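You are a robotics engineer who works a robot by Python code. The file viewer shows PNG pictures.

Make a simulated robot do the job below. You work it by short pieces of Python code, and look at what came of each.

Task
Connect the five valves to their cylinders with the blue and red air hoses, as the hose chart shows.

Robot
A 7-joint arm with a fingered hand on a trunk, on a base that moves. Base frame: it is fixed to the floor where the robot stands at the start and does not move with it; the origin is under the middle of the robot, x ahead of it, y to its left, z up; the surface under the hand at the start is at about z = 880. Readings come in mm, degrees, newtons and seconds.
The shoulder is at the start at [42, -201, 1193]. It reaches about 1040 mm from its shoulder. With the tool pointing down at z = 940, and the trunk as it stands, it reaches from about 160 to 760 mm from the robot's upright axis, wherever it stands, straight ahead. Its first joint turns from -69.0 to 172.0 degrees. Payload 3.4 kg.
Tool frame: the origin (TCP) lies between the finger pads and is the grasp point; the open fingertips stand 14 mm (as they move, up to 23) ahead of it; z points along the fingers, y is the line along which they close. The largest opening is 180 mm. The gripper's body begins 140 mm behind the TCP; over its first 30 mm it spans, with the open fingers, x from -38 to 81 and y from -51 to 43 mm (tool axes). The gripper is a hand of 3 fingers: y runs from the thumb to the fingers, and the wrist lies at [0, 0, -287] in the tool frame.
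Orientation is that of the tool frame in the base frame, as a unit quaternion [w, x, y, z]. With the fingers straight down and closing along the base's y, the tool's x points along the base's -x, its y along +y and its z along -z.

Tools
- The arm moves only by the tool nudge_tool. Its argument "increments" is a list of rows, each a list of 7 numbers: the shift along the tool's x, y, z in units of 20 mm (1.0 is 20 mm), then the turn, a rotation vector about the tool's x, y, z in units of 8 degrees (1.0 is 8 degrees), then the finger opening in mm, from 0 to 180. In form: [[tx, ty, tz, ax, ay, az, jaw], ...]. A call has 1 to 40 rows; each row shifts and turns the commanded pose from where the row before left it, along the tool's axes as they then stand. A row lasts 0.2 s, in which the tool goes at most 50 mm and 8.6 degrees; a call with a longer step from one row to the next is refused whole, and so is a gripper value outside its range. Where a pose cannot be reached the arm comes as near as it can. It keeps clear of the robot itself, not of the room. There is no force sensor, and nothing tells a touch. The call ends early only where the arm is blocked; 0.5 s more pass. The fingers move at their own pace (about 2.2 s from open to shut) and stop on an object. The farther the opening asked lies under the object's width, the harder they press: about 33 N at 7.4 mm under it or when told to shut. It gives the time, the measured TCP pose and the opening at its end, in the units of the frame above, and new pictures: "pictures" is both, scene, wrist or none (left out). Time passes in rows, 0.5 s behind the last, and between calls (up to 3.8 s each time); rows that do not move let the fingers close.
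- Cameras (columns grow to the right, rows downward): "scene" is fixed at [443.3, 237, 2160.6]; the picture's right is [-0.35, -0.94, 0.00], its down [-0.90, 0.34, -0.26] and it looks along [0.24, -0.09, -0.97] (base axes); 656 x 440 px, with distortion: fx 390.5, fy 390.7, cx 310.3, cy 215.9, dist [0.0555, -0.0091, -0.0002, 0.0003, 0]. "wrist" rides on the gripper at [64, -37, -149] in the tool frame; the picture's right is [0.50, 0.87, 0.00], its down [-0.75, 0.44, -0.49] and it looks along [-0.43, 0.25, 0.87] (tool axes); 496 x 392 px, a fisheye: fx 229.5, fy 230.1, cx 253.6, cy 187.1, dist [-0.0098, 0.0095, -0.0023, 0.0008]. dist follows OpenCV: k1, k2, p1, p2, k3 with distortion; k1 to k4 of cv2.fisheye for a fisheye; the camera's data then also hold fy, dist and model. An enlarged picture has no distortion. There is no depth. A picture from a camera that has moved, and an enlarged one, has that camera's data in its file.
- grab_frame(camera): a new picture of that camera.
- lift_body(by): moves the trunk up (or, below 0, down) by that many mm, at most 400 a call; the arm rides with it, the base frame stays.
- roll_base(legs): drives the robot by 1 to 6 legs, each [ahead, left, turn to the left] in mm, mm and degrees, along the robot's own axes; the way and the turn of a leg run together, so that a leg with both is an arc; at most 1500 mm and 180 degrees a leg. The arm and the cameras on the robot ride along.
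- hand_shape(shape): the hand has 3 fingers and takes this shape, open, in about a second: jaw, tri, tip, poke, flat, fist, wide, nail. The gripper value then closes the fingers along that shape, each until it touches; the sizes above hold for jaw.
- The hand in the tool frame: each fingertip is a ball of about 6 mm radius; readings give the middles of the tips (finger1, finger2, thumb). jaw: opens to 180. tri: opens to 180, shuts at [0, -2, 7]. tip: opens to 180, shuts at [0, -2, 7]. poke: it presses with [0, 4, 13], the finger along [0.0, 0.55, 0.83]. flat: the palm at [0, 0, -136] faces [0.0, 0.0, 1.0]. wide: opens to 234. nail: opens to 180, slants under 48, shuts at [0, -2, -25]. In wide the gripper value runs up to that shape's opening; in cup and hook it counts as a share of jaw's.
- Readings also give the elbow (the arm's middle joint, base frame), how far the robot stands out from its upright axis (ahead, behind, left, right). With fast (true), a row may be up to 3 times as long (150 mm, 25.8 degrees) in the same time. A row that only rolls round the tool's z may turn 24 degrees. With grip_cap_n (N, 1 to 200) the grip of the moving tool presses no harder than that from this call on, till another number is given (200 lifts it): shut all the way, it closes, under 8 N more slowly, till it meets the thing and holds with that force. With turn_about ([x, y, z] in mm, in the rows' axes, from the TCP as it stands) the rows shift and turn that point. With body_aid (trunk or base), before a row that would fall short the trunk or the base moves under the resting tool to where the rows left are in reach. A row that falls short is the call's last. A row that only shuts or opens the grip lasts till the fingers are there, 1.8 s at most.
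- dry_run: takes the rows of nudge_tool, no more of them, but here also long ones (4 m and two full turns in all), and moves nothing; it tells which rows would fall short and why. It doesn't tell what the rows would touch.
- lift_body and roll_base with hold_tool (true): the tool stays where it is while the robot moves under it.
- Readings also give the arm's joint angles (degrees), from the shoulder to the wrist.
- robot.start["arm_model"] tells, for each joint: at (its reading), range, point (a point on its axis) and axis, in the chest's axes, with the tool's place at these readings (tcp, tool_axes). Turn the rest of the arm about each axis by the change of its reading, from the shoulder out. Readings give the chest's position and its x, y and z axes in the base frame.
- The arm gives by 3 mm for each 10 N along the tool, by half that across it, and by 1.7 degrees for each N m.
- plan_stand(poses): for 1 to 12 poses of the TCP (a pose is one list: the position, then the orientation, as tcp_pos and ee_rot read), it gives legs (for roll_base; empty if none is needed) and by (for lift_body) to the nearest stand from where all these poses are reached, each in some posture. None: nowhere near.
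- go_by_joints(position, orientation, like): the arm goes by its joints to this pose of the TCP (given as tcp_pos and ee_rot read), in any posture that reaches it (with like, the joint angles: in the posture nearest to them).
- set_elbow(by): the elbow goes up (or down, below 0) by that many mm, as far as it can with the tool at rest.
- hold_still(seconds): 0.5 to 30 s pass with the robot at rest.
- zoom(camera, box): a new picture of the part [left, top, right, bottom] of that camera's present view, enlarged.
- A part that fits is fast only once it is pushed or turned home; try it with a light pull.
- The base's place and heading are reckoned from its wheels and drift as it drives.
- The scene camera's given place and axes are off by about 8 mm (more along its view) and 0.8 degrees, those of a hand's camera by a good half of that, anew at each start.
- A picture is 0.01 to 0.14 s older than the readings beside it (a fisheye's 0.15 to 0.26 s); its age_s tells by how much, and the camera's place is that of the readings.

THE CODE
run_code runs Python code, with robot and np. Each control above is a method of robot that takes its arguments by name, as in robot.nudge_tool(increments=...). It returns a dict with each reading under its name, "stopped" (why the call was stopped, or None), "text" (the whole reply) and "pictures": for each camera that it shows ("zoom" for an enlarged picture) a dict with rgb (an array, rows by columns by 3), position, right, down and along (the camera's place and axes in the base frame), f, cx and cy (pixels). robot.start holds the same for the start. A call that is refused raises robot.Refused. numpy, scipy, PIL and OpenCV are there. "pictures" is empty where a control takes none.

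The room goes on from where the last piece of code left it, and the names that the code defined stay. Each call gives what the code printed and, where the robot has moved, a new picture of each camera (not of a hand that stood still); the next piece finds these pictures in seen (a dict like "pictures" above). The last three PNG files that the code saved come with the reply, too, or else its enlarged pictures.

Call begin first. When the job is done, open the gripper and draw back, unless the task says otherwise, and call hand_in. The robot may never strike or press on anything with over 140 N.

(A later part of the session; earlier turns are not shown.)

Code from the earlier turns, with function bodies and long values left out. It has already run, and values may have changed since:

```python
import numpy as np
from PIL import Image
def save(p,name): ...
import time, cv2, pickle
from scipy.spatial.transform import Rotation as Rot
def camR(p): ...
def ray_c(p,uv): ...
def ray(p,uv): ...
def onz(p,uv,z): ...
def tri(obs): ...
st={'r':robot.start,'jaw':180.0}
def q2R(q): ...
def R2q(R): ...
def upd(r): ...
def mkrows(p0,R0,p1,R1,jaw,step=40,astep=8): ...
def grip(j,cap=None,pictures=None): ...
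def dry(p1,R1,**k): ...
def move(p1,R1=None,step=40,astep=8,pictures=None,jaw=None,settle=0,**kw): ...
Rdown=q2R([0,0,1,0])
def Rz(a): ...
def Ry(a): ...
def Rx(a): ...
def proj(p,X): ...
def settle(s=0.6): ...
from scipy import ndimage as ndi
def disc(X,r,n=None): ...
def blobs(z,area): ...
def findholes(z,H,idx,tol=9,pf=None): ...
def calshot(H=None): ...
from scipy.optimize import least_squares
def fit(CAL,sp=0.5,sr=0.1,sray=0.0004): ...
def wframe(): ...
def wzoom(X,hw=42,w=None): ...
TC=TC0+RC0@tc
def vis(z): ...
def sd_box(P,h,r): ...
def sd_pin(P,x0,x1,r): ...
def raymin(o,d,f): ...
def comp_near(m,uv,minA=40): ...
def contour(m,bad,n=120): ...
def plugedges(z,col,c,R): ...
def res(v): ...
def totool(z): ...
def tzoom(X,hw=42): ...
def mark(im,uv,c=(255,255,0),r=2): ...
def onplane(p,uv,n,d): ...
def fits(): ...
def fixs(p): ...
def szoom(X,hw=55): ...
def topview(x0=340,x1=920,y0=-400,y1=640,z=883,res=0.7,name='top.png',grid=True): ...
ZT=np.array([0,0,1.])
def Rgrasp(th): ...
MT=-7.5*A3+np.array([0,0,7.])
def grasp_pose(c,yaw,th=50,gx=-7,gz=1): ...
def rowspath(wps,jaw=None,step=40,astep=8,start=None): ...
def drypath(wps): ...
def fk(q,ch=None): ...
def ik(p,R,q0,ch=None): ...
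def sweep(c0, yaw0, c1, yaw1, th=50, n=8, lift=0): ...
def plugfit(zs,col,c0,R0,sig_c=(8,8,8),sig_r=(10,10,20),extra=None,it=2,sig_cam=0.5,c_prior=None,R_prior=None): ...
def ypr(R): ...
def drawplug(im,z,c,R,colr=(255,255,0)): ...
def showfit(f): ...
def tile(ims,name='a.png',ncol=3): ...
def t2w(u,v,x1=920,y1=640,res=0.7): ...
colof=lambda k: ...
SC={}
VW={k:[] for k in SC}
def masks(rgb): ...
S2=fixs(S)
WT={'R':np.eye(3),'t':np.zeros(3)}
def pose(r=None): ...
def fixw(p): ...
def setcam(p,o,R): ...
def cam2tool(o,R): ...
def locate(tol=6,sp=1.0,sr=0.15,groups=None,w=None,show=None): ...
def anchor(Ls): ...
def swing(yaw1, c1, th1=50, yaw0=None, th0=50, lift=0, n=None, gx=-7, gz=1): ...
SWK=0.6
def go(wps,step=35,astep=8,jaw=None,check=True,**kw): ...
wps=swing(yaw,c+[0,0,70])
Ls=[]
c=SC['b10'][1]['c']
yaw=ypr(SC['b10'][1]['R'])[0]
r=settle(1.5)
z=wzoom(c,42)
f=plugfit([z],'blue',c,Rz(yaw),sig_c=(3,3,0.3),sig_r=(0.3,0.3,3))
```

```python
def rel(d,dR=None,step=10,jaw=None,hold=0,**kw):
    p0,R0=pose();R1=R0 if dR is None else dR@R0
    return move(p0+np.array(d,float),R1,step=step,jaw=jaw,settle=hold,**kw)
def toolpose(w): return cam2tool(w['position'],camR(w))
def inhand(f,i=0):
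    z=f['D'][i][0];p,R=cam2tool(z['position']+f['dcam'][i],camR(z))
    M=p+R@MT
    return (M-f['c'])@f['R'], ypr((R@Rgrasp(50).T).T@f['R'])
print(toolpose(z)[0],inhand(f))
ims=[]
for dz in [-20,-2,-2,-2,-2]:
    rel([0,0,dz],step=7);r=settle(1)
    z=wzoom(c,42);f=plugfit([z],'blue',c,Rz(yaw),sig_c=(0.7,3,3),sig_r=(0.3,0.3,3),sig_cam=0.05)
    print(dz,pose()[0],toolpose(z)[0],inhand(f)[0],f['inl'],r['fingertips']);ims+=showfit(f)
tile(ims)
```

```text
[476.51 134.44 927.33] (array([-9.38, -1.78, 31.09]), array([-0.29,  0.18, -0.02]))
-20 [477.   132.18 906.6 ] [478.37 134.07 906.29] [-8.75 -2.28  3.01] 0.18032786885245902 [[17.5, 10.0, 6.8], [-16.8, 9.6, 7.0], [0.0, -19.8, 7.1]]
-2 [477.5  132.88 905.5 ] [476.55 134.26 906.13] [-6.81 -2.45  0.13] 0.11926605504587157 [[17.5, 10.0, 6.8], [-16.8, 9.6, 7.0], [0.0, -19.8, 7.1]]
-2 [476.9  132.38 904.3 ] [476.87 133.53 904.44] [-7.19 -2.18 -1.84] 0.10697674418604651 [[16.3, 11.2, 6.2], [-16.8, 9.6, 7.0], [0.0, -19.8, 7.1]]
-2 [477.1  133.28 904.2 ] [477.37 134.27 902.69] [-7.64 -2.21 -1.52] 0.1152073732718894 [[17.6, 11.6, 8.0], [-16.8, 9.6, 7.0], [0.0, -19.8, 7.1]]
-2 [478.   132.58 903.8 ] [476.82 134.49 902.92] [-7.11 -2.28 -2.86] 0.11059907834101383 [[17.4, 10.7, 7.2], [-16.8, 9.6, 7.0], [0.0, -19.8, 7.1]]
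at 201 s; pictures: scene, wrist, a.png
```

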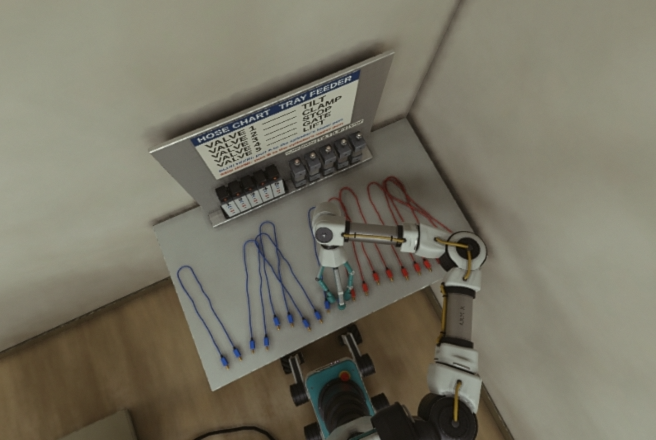

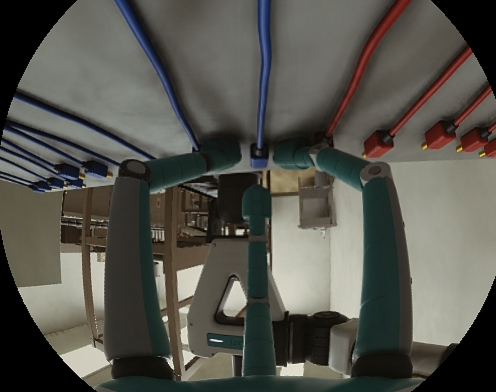

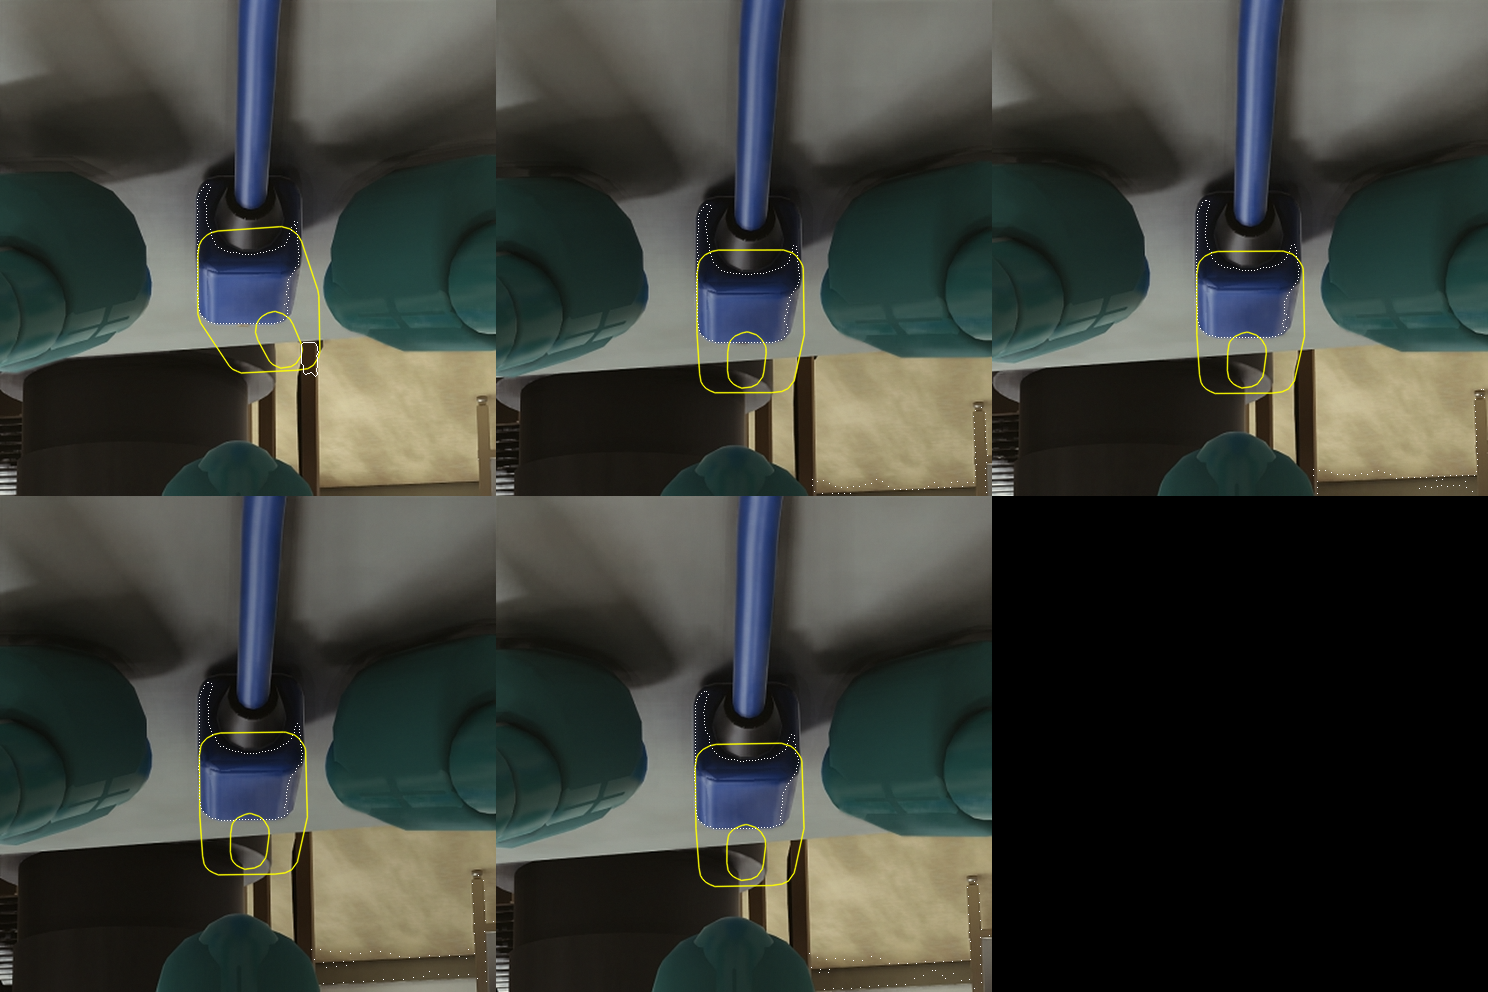

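```python
rel([0,0,60],step=15);settle()
z0=szoom(c)
go(swing(3.8,[720,200,1100]))
def Rlook(P,roll,az=0):
    # tool x along the scene camera's ray, tool z roughly ahead
    v=P-S2['position'];v/=np.linalg.norm(v);zt=np.array([np.cos(np.radians(az)),np.sin(np.radians(az)),0]);zt-=v*(zt@v);zt/=np.linalg.norm(zt)
    return np.c_[v,np.cross(zt,v),zt]@Rz(roll)
P=np.array([700,280,1520.]);CV=[]
go([(np.array([720,240,1300.]),Ry(-70)@Rdown@Rz(30))],jaw=18)
for roll in [0,30,60,90]:
    go([(P,Rlook(P,roll,20))]);r=settle(1.5)
    z=szoom(P,55);w=wframe();CV.append((z,toolpose(w),pose(),r['fingertips']))
wz=totool(tzoom([0,0,0],55))
ims=[]
for z,(p,R),_,ft in CV:
    im=z['rgb'].copy()
    for t in ft: mark(im,proj(z,p+R@t),r=6*z['f']/((p-z['position'])@z['along']))
    ims.append(im)
tile(ims+[z0['rgb']],ncol=2)
```

```text
at 223 s; pictures: scene, wrist, a.png
```

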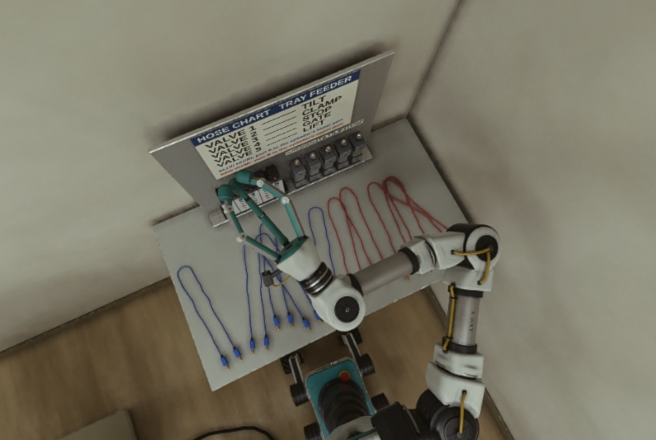

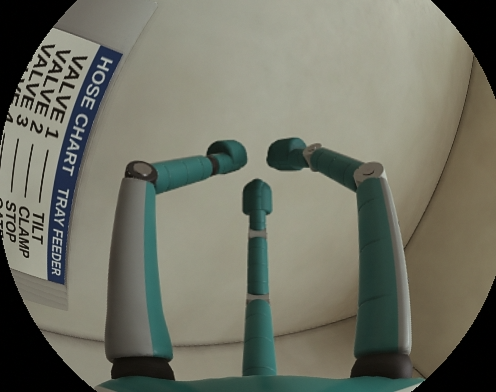

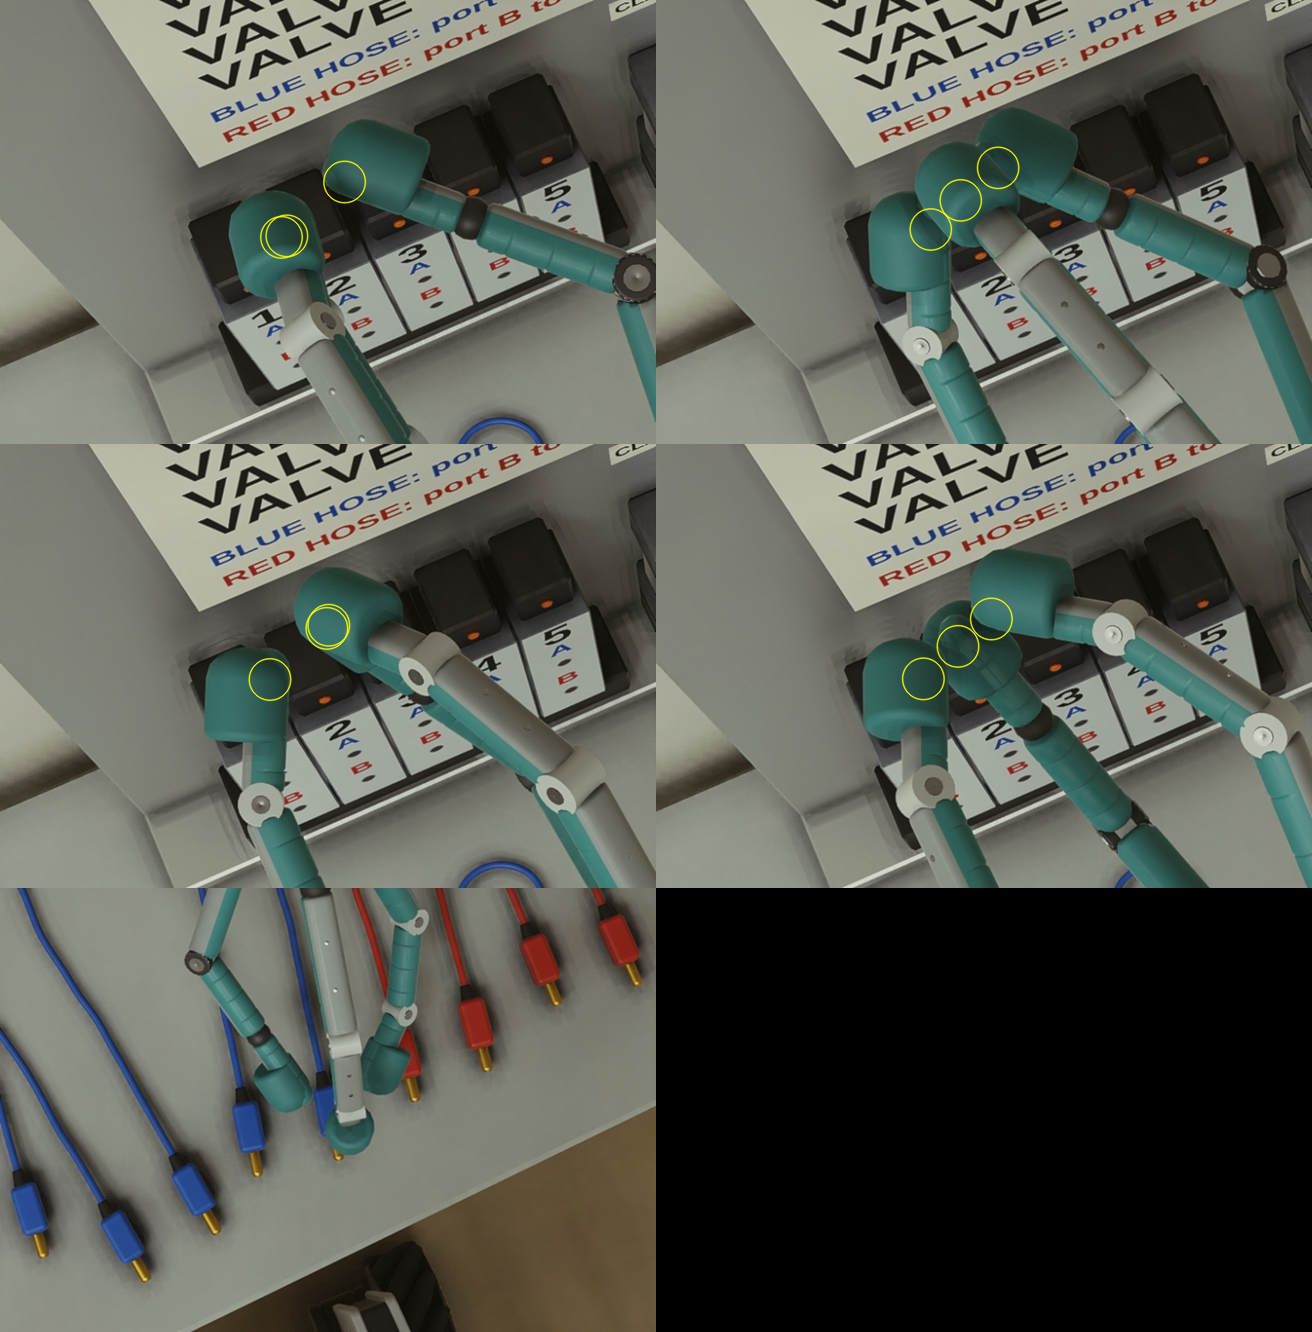

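```python
AZ=[30,150,-90]
ER=[np.array([np.cos(np.radians(a)),np.sin(np.radians(a)),0]) for a in AZ]
def capframe(i,r,al):
    s,c_=np.sin(np.radians(al)),np.cos(np.radians(al))
    d=-s*ER[i]+c_*ZT;n=c_*ER[i]+s*ZT
    return ER[i]*r+7*ZT,np.c_[d,n,np.cross(d,n)]
def sd_cap(P,b,F,par):
    off,Rn,Rt,Lf,Lb,rf=par
    q=(P-b)@F;rho=np.hypot(q[...,1]-off,q[...,2]*Rn/Rt)
    a=rho-(Rn-rf);h=q[...,0]-(Lf-rf)
    d=np.hypot(np.maximum(a,0),np.maximum(h,0))+np.minimum(np.maximum(a,h),0)-rf
    return np.maximum(d,-Lb-q[...,0])
def capsd(P,v,r=15): return np.min([sd_cap(P,*capframe(i,r,v[6] if i<2 else v[7]),v[:6]) for i in range(3)],0)
def raymin2(o,d,v):
    return np.min([raymin(o,d,lambda P:sd_cap(P,*capframe(i,15,v[6] if i<2 else v[7]),v[:6])) for i in range(3)],0)
v0=np.array([6,12,12,6,21,8,42,30.])
DD=[]
for z,(p,R),_,ft in CV+[(wz,(np.zeros(3),np.eye(3)),0,0)]:
    m=ndi.binary_opening(masks(z['rgb'])['teal'],iterations=2)
    pts=np.vstack([c_[:,0] for c_ in cv2.findContours(m.astype(np.uint8),cv2.RETR_LIST,cv2.CHAIN_APPROX_NONE)[0] if len(c_)>100])[::3].astype(float)
    o=(z['position']-p)@R;d=ray(z,pts)@R
    e=raymin2(o,d,v0);k=np.abs(e)<2.0;DD.append((o,d[k],pts[k]))
def res(x):
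    return np.concatenate([raymin2(o+(x[8+3*i:11+3*i] if i<4 else 0),d,x[:8]) for i,(o,d,_) in enumerate(DD)]+[x[8:]*0.3])
s=least_squares(res,np.r_[v0,np.zeros(12)],loss='cauchy',f_scale=0.3,diff_step=1e-3,max_nfev=30)
CAP=s.x[:8];print(s.x,np.median(np.abs(s.fun)))
def cappts(i,r,v=None):
    v=CAP if v is None else v
    off,Rn,Rt,Lf,Lb,rf=v[:6];b,F=capframe(i,r,v[6] if i<2 else v[7])
    prof=[(Lf-rf+rf*np.sin(a),Rn-rf+rf*np.cos(a)) for a in np.linspace(0,np.pi/2,10)]+[(x,Rn) for x in np.linspace(-Lb,Lf-rf,8)]
    Q=np.array([(x,off+rho*np.cos(t),rho*Rt/Rn*np.sin(t)) for x,rho in prof for t in np.linspace(0,2*np.pi,48)])
    return b+Q@F.T
for th in [0,10,20,30,40,45,50,55,60]:
    G=Rgrasp(th);out=[]
    for r_ in (20,15):
        out.append([round(((cappts(i,r_)-MT)@G.T)[:,2].min(),1) for i in (0,2)])
    Q=(cappts(1,11.3)-MT)@G.T;Qs=(cappts(0,15)-MT)@G.T
    print(th,'lowest side caps open/closed',np.array(out).ravel(),'top cap front, low',Q[:,0].max().round(1),Q[:,2].min().round(1),'side cap front',Qs[:,0].max().round(1),'innermost',Qs[np.abs(Qs[:,1]).argmin()])
```

```text
[  5.9   11.43  11.39   6.41  21.75   8.81  44.04  31.05  -0.14   1.71  -1.45   3.18  -0.66  -1.81   5.67  -7.93  -0.66   1.92 -12.81  -0.88] 0.30762921733025017
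0 lowest side caps open/closed [-13.  -11.1 -13.  -11.1] top cap front, low 46.4 -13.0 side cap front 8.3 innermost [-3.91  7.24 -1.61]
10 lowest side caps open/closed [-14.1 -12.3 -13.6 -11.9] top cap front, low 45.1 -8.3 side cap front 8.6 innermost [-3.57  7.24 -2.27]
20 lowest side caps open/closed [-15.1 -13.5 -14.2 -12.6] top cap front, low 42.4 -3.6 side cap front 8.9 innermost [-3.12  7.24 -2.85]
30 lowest side caps open/closed [-15.9 -14.5 -14.7 -13.3] top cap front, low 38.4 0.9 side cap front 9.4 innermost [-2.58  7.24 -3.35]
40 lowest side caps open/closed [-16.6 -15.5 -15.  -13.9] top cap front, low 33.2 5.1 side cap front 9.8 innermost [-1.96  7.24 -3.75]
45 lowest side caps open/closed [-16.8 -15.8 -15.1 -14. ] top cap front, low 30.6 6.9 side cap front 10.1 innermost [-1.63  7.24 -3.91]
50 lowest side caps open/closed [-17.  -16.2 -15.1 -14.3] top cap front, low 29.1 8.3 side cap front 10.4 innermost [-1.28  7.24 -4.03]
55 lowest side caps open/closed [-17.2 -16.5 -15.2 -14.4] top cap front, low 27.5 9.6 side cap front 10.7 innermost [-0.92  7.24 -4.13]
60 lowest side caps open/closed [-17.3 -16.7 -15.1 -14.5] top cap front, low 25.7 10.7 side cap front 11.0 innermost [-0.56  7.24 -4.19]
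at 223 s; pictures: none, as the robot has not moved
```

```python
z=szoom(SC['r1'][1]['c']);g=plugfit([z],'red',SC['r1'][1]['c'],SC['r1'][1]['R'],sig_c=(8,8,0.05),sig_r=(0.1,0.1,20),sig_cam=0.01);print('r1 moved',g['c']-SC['r1'][1]['c'],ypr(g['R']),ypr(SC['r1'][1]['R']))
ZT0=879.3
go([(np.array([700,300,1300.]),Ry(-70)@Rdown@Rz(30)),grasp_pose([730,455,1000],3.8)],jaw=28)
def Mpos():
    w=wframe();p,R=toolpose(w);p2,R2=pose();return p+R@MT,p2+R2@MT
move(*grasp_pose([730,455,ZT0+25],3.8,gz=0),step=20);settle(1)
move(*grasp_pose([730,455,ZT0+20],3.8,gz=0),step=20);settle(1)
cmd=None
for i in range(8):
    a,b=Mpos();h=(0.6*a[2]+0.4*b[2])-ZT0
    if cmd is None: cmd=h
    print(round(cmd,1),round(a[2]-ZT0,1),round(b[2]-ZT0,1),st['r']['fingertips'])
    if h-cmd>2.8: break
    rel([0,0,-2]);cmd-=2;settle(0.7)
z=tzoom([0,0,0],70);z2=szoom([725,455,890]);tile([z['rgb'][::-1,::-1],z2['rgb']])
rel([0,0,30]);
```

```text
r1 moved [ 76.96 -16.75   0.  ] [177.43  -0.01   0.14] [171.57  -0.02   0.13]
20.5 20.8 20.1 [[17.9, 10.2, 7.4], [-18.2, 10.2, 6.8], [-0.3, -21.3, 6.7]]
18.5 17.9 19.6 [[17.9, 10.2, 7.4], [-18.2, 10.2, 6.8], [-0.3, -21.3, 6.7]]
16.5 17.1 16.2 [[17.9, 10.2, 7.4], [-18.2, 10.2, 6.8], [-0.3, -21.3, 6.7]]
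14.5 15.2 15.9 [[17.9, 10.2, 7.4], [-18.2, 10.2, 6.8], [-0.3, -21.3, 6.7]]
12.5 12.8 12.5 [[17.9, 10.2, 7.4], [-18.2, 10.2, 6.8], [-0.3, -21.3, 6.7]]
10.5 11.9 11.0 [[17.9, 10.2, 7.4], [-18.2, 10.2, 6.8], [0.3, -20.8, 7.0]]
8.5 9.8 10.7 [[17.9, 10.2, 7.4], [-18.2, 10.2, 6.8], [0.3, -20.8, 7.0]]
6.5 10.8 10.6 [[17.9, 10.2, 7.4], [-18.2, 10.2, 6.8], [0.3, -20.8, 7.0]]
at 244 s; pictures: scene, wrist, a.png
```

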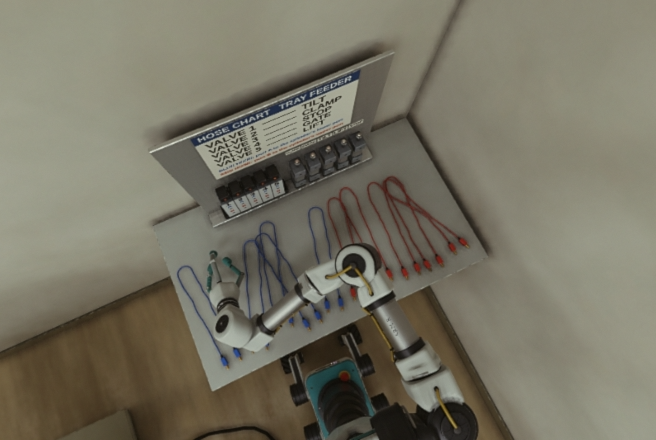

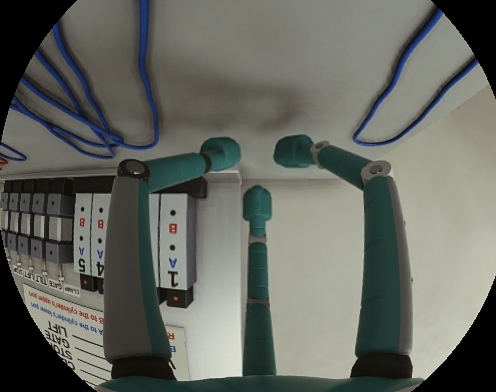

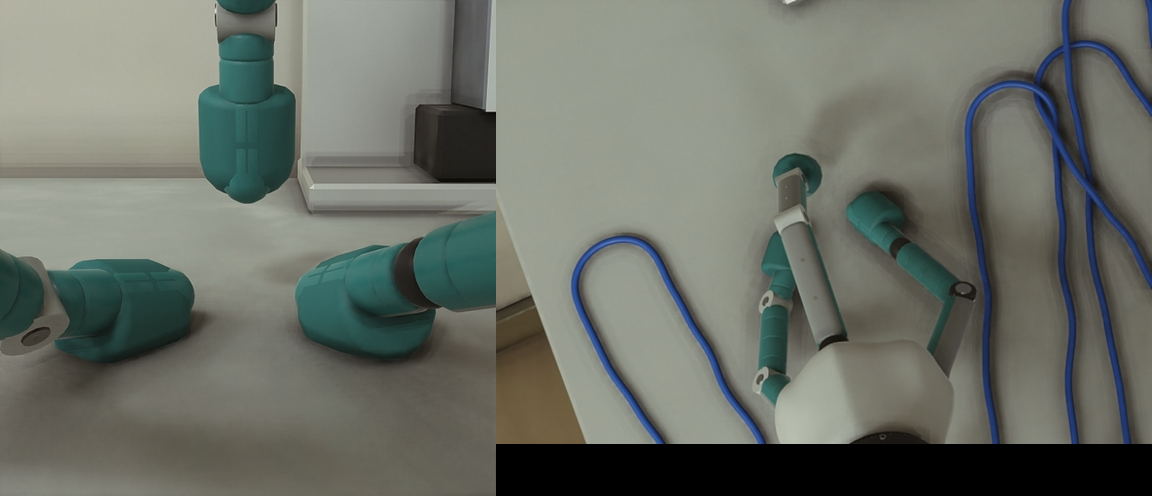

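```python
TH=45
def tpose():
    w=wframe();p,R=toolpose(w);p2,R2=pose();return 0.6*p+0.4*p2,R,w
def goto(p1,R1,tol=0.7,n=3,step=15,wait=0.8):
    for i in range(n+1):
        p,R,w=tpose();e=p1-p;dR=R1@R.T;a=np.degrees(Rot.from_matrix(dR).magnitude())
        if (np.linalg.norm(e)<tol and a<0.4) or i==n: break
        rel(e,dR,step=step);settle(wait)
    return e
go([grasp_pose([700,350,1000],3.8)],jaw=24)
c=SC['b10'][1]['c'];yaw=ypr(SC['b10'][1]['R'])[0]
go(swing(yaw,c+[0,0,80],th1=TH));settle(1)
print(goto(*grasp_pose(c+[0,0,35],yaw,TH)))
z=wzoom(c,42);f=plugfit([z],'blue',c,Rz(yaw),sig_c=(1.5,3,0.3),sig_r=(0.3,0.3,3));print(f['c']-c,ypr(f['R']),f['sd'],f['inl'],f['dcam'])
u=proj(z,c+Rz(yaw)@[-13,5.5,-4])[0].astype(int);print(z['rgb'][u[1]-2:u[1]+3,u[0]-2:u[0]+3].mean((0,1)))
tile(showfit(f)+[np.clip(z['rgb'].astype(float)**0.6*12,0,255).astype(np.uint8)])
```

```text
[-0.22 -0.16 -0.89]
[-2.5   0.31  0.06] [169.79   0.04   0.  ] [0.89 0.48 0.28 0.3  0.29 0.38] 0.7193877551020408 [[ 0.31  0.28 -0.08]]
[19.76 19.08 17.04]
at 258 s; pictures: scene, wrist, a.png
```

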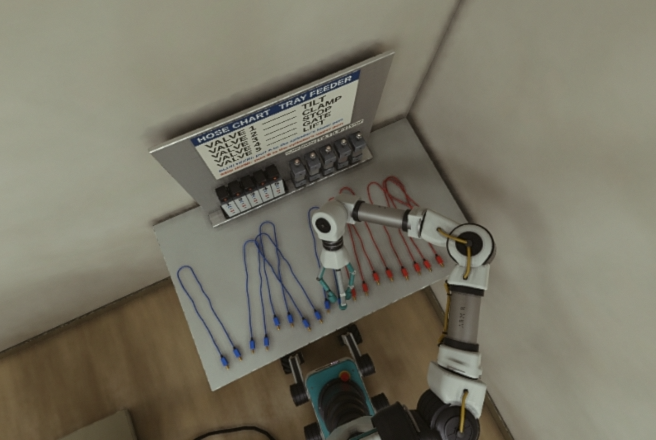

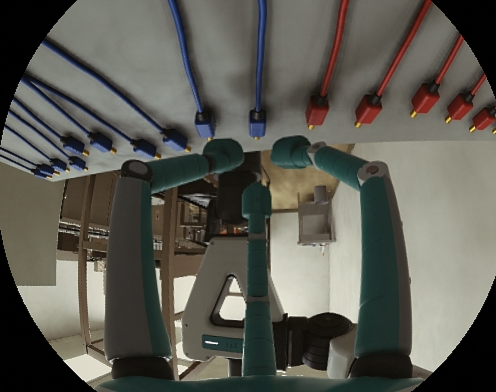

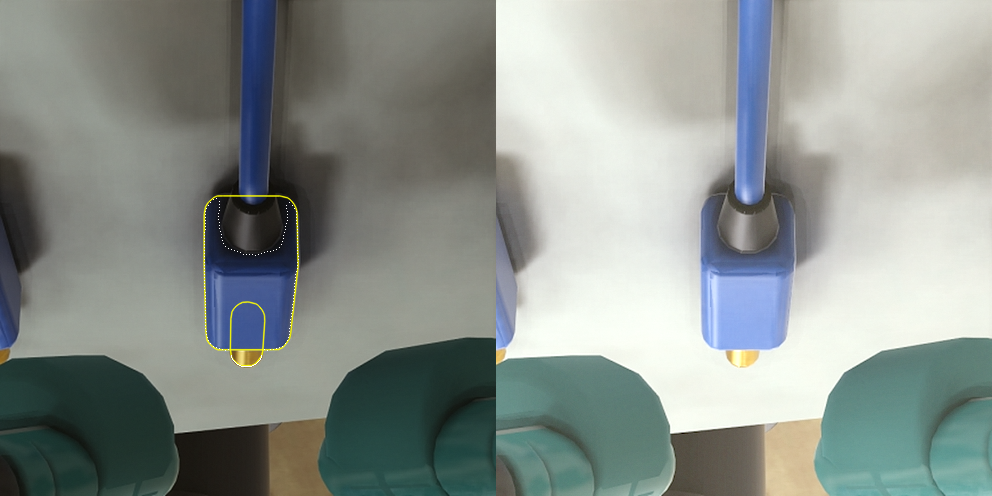

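```python
cg=c+np.array([-1.3,0.3,0]);yaw=170.0
print(goto(*grasp_pose(cg+[0,0,12],yaw,TH,-7,2.5),tol=0.6))
a,b=Mpos();print(a-cg,b-cg)
z1=tzoom([0,0,7],45)
rel([0,0,-12],step=4);settle(0.8);a,b=Mpos();print(a-cg,b-cg,st['r']['fingertips'])
z2=tzoom([0,0,7],45)
r=grip(11,cap=40);r=settle(1);print(r['grip_width'],r['fingertips']);a,b=Mpos();print(a-cg,b-cg)
z3=tzoom([0,0,7],45)
gam=lambda im:np.clip((im/255.)**0.7*300,0,255).astype(np.uint8)
tile([gam(z['rgb'][::-1,::-1]) for z in (z1,z2,z3)])
```

```text
[ 0.93  0.03 -0.32]
[ 5.26 -0.77 15.22] [ 7.14 -1.99 14.22]
[ 5.89 -0.35  4.6 ] [ 7.02 -1.95  3.32] [[13.9, 9.3, 7.2], [-16.3, 8.3, 7.6], [-0.5, -18.1, 7.5]]
14.9 [[9.4, 7.7, 8.0], [-2.7, 2.4, 3.9], [-0.6, -10.9, 5.5]]
[ 6.2  -1.07  3.44] [ 4.85 -2.73  4.22]
at 267 s; pictures: scene, wrist, a.png
```

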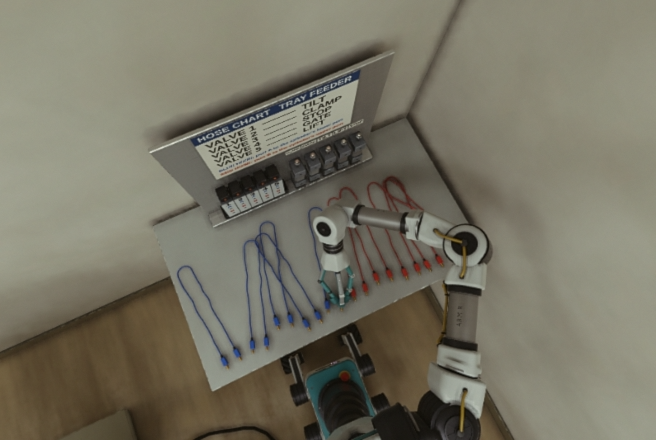

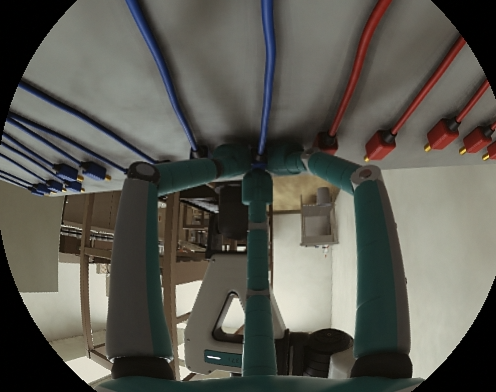

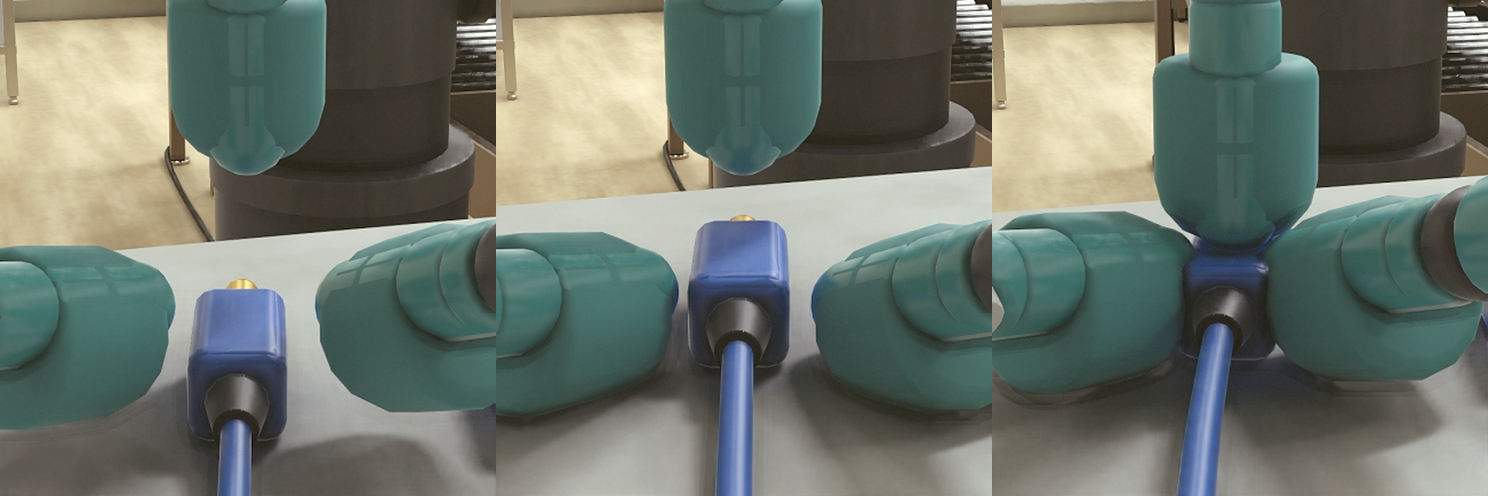

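```python
z0=szoom(c)
rel([0,0,10],step=3);r=settle(0.8);print(r['grip_width'],r['fingertips'])
z1=tzoom([0,0,7],45)
tile([gam(z1['rgb'][::-1,::-1]),z0['rgb']])
```

```text
14.0 [[10.0, 5.7, 6.4], [-3.4, 1.8, 4.6], [-0.1, -12.2, 6.4]]
at 269 s; pictures: scene, wrist, a.png
```

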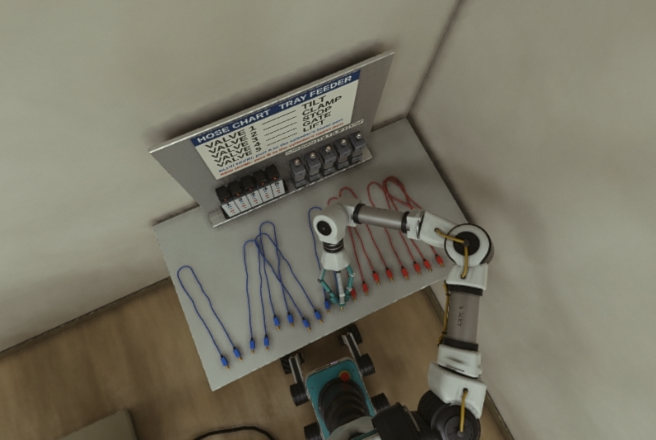

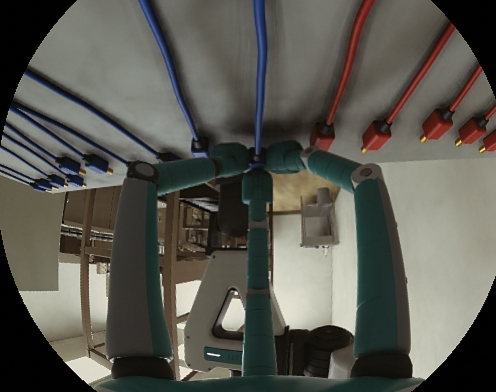

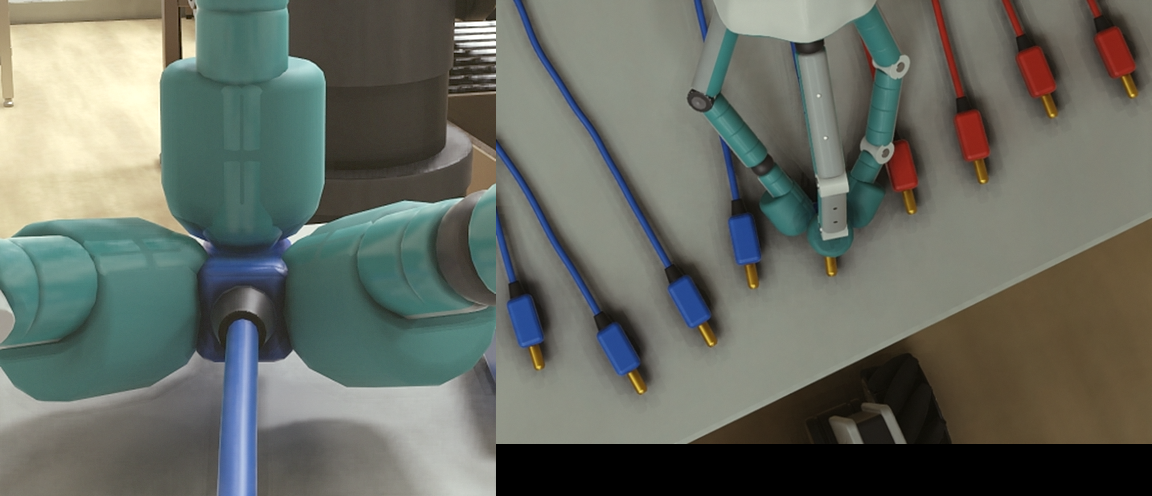

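```python
rel([0,0,60],step=10)
go(swing(90,[600,230,990],th0=TH,th1=TH),step=25,astep=6);settle(1)
IH=[]
def ihshot():
    p,R,w=tpose();z=szoom(p+R@MT);zw=tzoom([0,0,10],42)
    zt=setcam(z,(z['position']-p)@R,R.T@camR(z));IH.append((zt,totool(zw),st['r']['fingertips']));return z,zw
ihshot()
p,R=grasp_pose([600,230,1000],90,TH);M=p+R@MT
R2=Ry(-50)@R
print(drypath([(M-R2@MT,R2)]))
go([(M-R2@MT,R2)],astep=5);settle(1);ihshot();print(st['r']['joint angles'],st['r']['fingertips'])
crop=lambda im:cv2.resize(im[111:333,164:492],None,fx=2,fy=2,interpolation=cv2.INTER_CUBIC)
tile([crop(IH[0][0]['rgb']),gam(IH[0][1]['rgb'][::-1,::-1]),crop(IH[1][0]['rgb']),gam(IH[1][1]['rgb'][::-1,::-1])],ncol=2)
```

```text
every row is in reach
[109.1, 65.9, -110.7, 134.7, -126.6, 23.2, 101.6] [[9.6, 6.3, 6.0], [-3.4, 1.8, 4.6], [-0.1, -12.2, 6.4]]
at 280 s; pictures: scene, wrist, a.png
```

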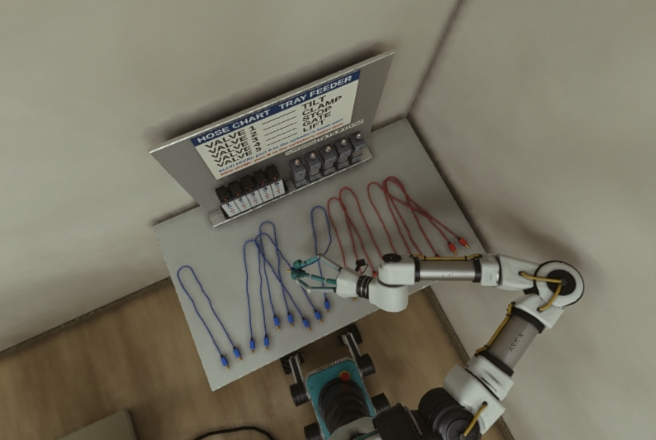

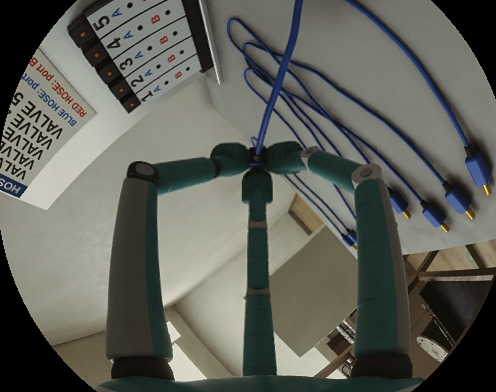

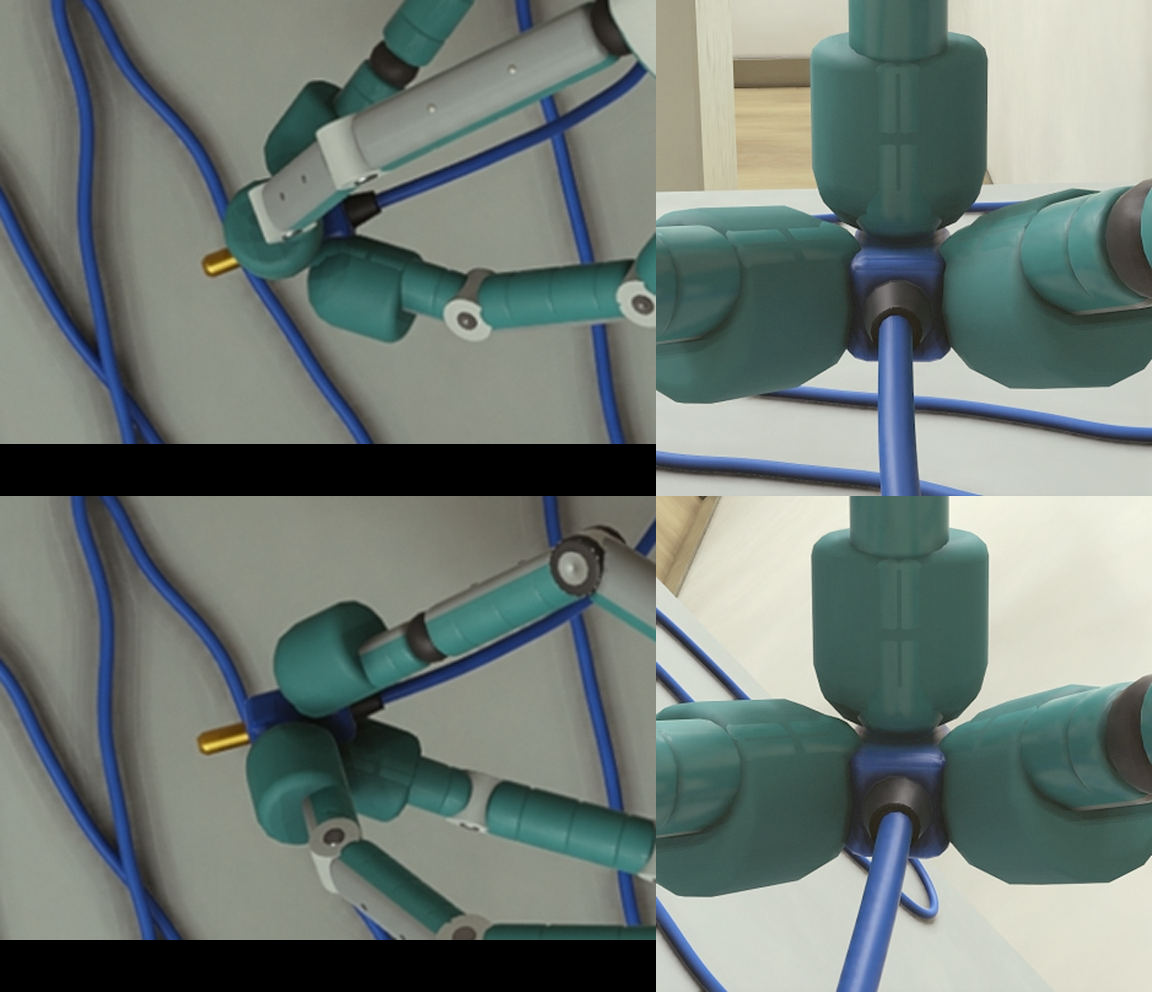

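```python
p,R=grasp_pose([600,230,1000],90,TH)
go([(p,R)],astep=5);r=settle(1);print(r['joint angles'],r['elbow'])
ims=[]
f=SC['r1'][1]
for z,d in list(zip(VW['r1'],f['dcam']))[:3]+[(VW['r1'][4],f['dcam'][4])]:
    # rectify onto the plug's mid plane
    xs=np.arange(-35,30,0.1);ys=np.arange(-12,12,0.1);X,Y=np.meshgrid(xs,ys)
    Pw=f['c']-d+np.stack([X,Y,0*X],-1).reshape(-1,3)@f['R'].T;u=proj(z,Pw).reshape(X.shape+(2,)).astype(np.float32)
    im=gam(cv2.remap(z['rgb'],u[...,0],u[...,1],cv2.INTER_CUBIC))
    for xx in (-25,-20,-15,-13): cv2.line(im,(int((xx+35)*10),0),(int((xx+35)*10),25),(255,255,0))
    for yy in (-5,-3,0,3,5): cv2.line(im,(0,int((yy+12)*10)),(25,int((yy+12)*10)),(255,255,0))
    ims.append(im)
tile(ims,ncol=2)
zw=IH[0][1];Image.fromarray(cv2.resize(gam(zw['rgb'][::-1,::-1])[200:400,140:340],None,fx=4,fy=4,interpolation=cv2.INTER_CUBIC)).save('b.png')
```

```text
[107.0, 55.4, -111.7, 107.2, -48.0, 47.0, 61.5] [384.5, -257.0, 1252.6]
at 284 s; pictures: scene, wrist, a.png, b.png
```

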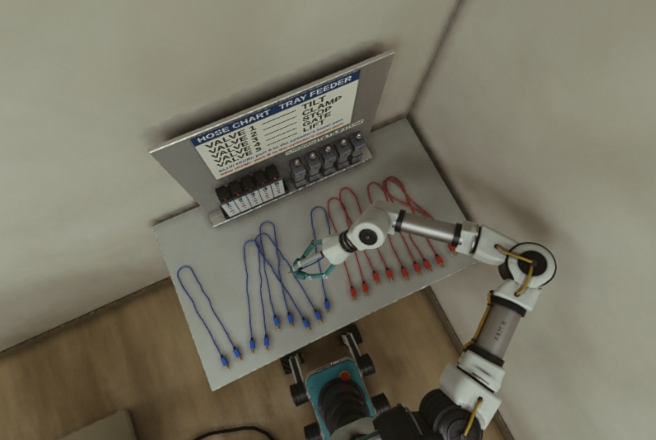

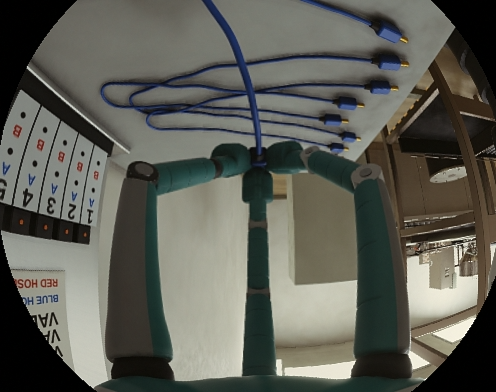

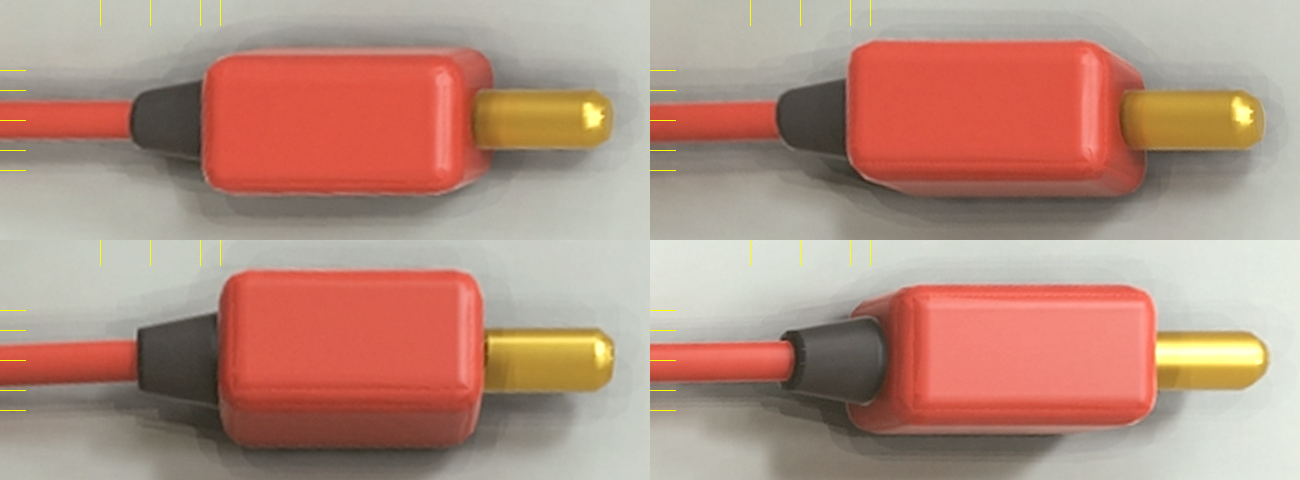

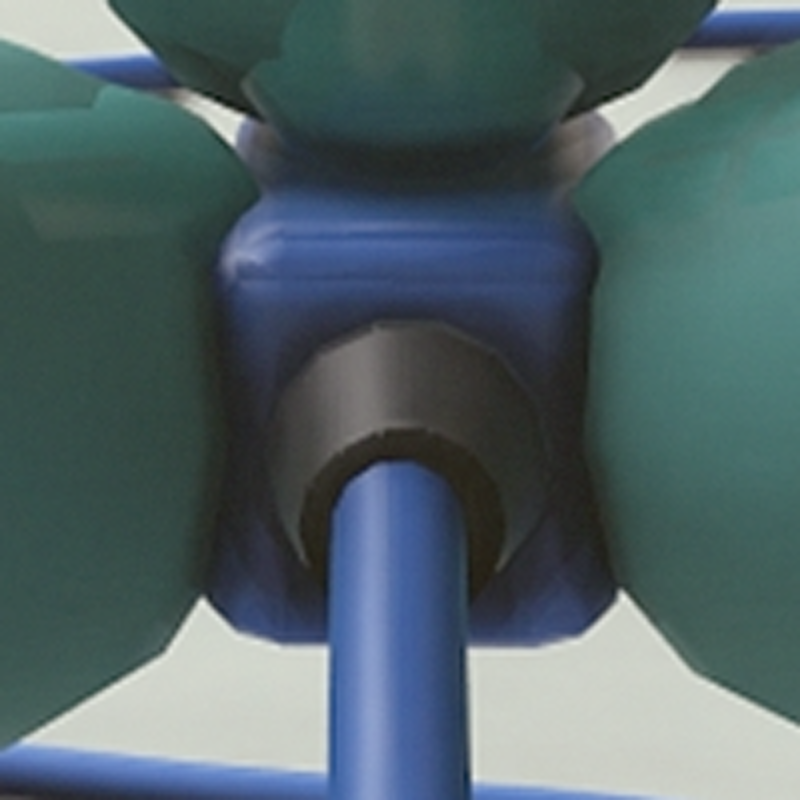

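```python
q0=np.array(st['r']['joint angles']);q1=q0.copy();q1[4]+=180;q1[5]*=-1;q1[6]-=180
print(q0,q1)
for s in np.linspace(0,1,9):
    p,R,pts,_=fk(q0+(q1-q0)*s);print(p.round(0),R[:,2],'cam',(p+R@TC).round(0))
```

```text
[ 107.    55.4 -111.7  107.2  -48.    47.    61.5] [ 107.    55.4 -111.7  107.2  132.   -47.  -118.5]
[ 598.  228. 1013.] [ 0.    0.71 -0.71] cam [ 599.   72. 1068.]
[ 639.  271. 1104.] [ 0.09  0.89 -0.45] cam [ 636.  105. 1108.]
[ 710.  270. 1172.] [ 0.26  0.93 -0.24] cam [ 685.  109. 1141.]
[ 789.  235. 1195.] [ 0.47  0.87 -0.15] cam [ 735.   84. 1151.]
[ 850.  184. 1168.] [ 0.62  0.75 -0.21] cam [ 768.   44. 1133.]
[ 872.  139. 1100.] [ 0.67  0.64 -0.38] cam [ 774.    5. 1095.]
[ 844.  116. 1018.] [ 0.56  0.59 -0.58] cam [ 755.  -21. 1051.]
[770. 121. 954.] [ 0.32  0.62 -0.72] cam [ 717.  -25. 1012.]
[668. 148. 934.] [ 0.    0.71 -0.71] cam [669.  -8. 989.]
at 284 s; pictures: none, as the robot has not moved
```

```python
def toread(p,R): return [float(x) for x in WT['R'].T@(p-WT['t'])],R2q(WT['R'].T@R)
p,R=grasp_pose([520,270,1070],90,TH);go([(p,R)],step=20);r=settle()
q0=np.array(r['joint angles']);q1=q0.copy();q1[4]+=180;q1[5]*=-1;q1[6]-=180
p1,R1=grasp_pose([590,230,1050],90,TH)
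q1,e=ik(p1,R1,q1);print(q0,q1,e)
for s in np.linspace(0,1,7):
    p,R,pts,_=fk(q0+(q1-q0)*s);print(p.round(0),pts[3].round(0))
try:
    pp,qq=toread(p1,R1);r=upd(robot.go_by_joints(position=pp,orientation=qq,like=[float(x) for x in q1]));r=settle(2);print(r['text'])
except robot.Refused as ex: print('refused',ex)
```

```text
[ 118.    55.8 -109.6  119.6  -50.1   46.6   78.3] [112.9   58.17 -96.5  125.36 124.07 -51.45 -89.63] 0.0062910278079054095
[ 520.  267. 1082.] [ 372. -263. 1283.]
[ 539.  326. 1217.] [ 371. -264. 1280.]
[ 619.  322. 1311.] [ 371. -265. 1277.]
[ 712.  283. 1318.] [ 370. -267. 1274.]
[ 757.  243. 1240.] [ 369. -268. 1271.]
[ 716.  224. 1132.] [ 367. -270. 1269.]
[ 590.  223. 1061.] [ 366. -271. 1266.]
refused it found no way there; nothing moved
at 287 s; pictures: scene, wrist
```

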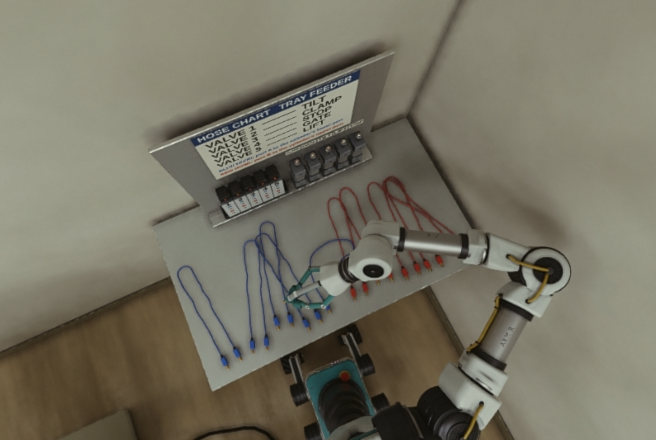

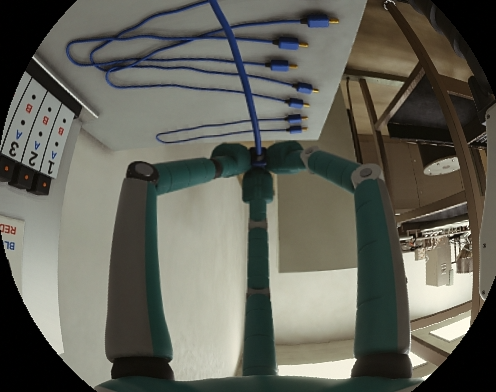

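```python
q=np.array(st['r']['joint angles']);P=np.array([570,270,1100.]);plan=[]
for w3 in [(-10,30,38),(35,14,-7),(45,-14,-17),(70,-42,-35)]:
    qq=q.copy();qq[4:]=w3
    def res(x):
        t=qq.copy();t[:4]=x;p,R,pts,_=fk(t);return np.r_[(p-P)*0.2,(x-q[:4])*0.3,max(0,-270-pts[3][1]),max(0,x[3]-138)*3]
    qq[:4]=least_squares(res,q[:4]).x;p,R,pts,_=fk(qq);print(qq.round(0),p.round(0),R[:,2],pts[3].round(0),'cam',(p+R@TC).round(0));plan.append((qq,p,R));q=qq
for qq,p,R in plan:
    try:
        r=upd(robot.go_by_joints(position=[float(x) for x in p],orientation=R2q(R),like=[float(x) for x in qq]));print(r['joint angles'],r['tcp_pos'],r['elbow'])
    except robot.Refused as ex: print('refused',ex);break
r=settle(2);print(r['fingertips'])
```

```text
[ 116.   57. -124.  119.  -10.   30.   38.] [ 576.  287. 1099.] [ 0.01  0.92 -0.39] [ 368. -271. 1263.] cam [ 567.  121. 1091.]
[ 124.   57. -137.  132.   35.   14.   -7.] [ 584.  297. 1094.] [ 0.14  0.95 -0.29] [ 359. -271. 1287.] cam [ 555.  135. 1069.]
[ 128.   55. -130.  139.   45.  -14.  -17.] [ 612.  292. 1089.] [ 0.36  0.79 -0.5 ] [ 361. -261. 1313.] cam [ 558.  135. 1103.]
[ 131.   44. -116.  140.   70.  -42.  -35.] [ 620.  292. 1088.] [ 0.44  0.52 -0.73] [ 394. -205. 1364.] cam [ 558.  154. 1158.]
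[117.0, 57.4, -124.7, 119.4, -9.8, 29.4, 38.6] [575.4, 286.1, 1099.8] [365.4, -263.5, 1266.1]
[121.9, 57.6, -134.9, 132.5, 31.6, 13.1, -4.2] [583.5, 296.5, 1093.9] [354.8, -269.3, 1280.1]
[127.6, 55.1, -128.1, 140.4, 47.7, -15.4, -18.8] [612.1, 291.7, 1089.7] [360.0, -261.3, 1307.2]
[129.5, 44.2, -113.3, 140.1, 71.0, -44.3, -35.6] [618.9, 291.2, 1087.8] [395.7, -202.4, 1353.8]
[[9.7, 5.3, 5.6], [-1.6, 0.7, 3.0], [-0.1, -12.2, 6.4]]
at 295 s; pictures: scene, wrist
```

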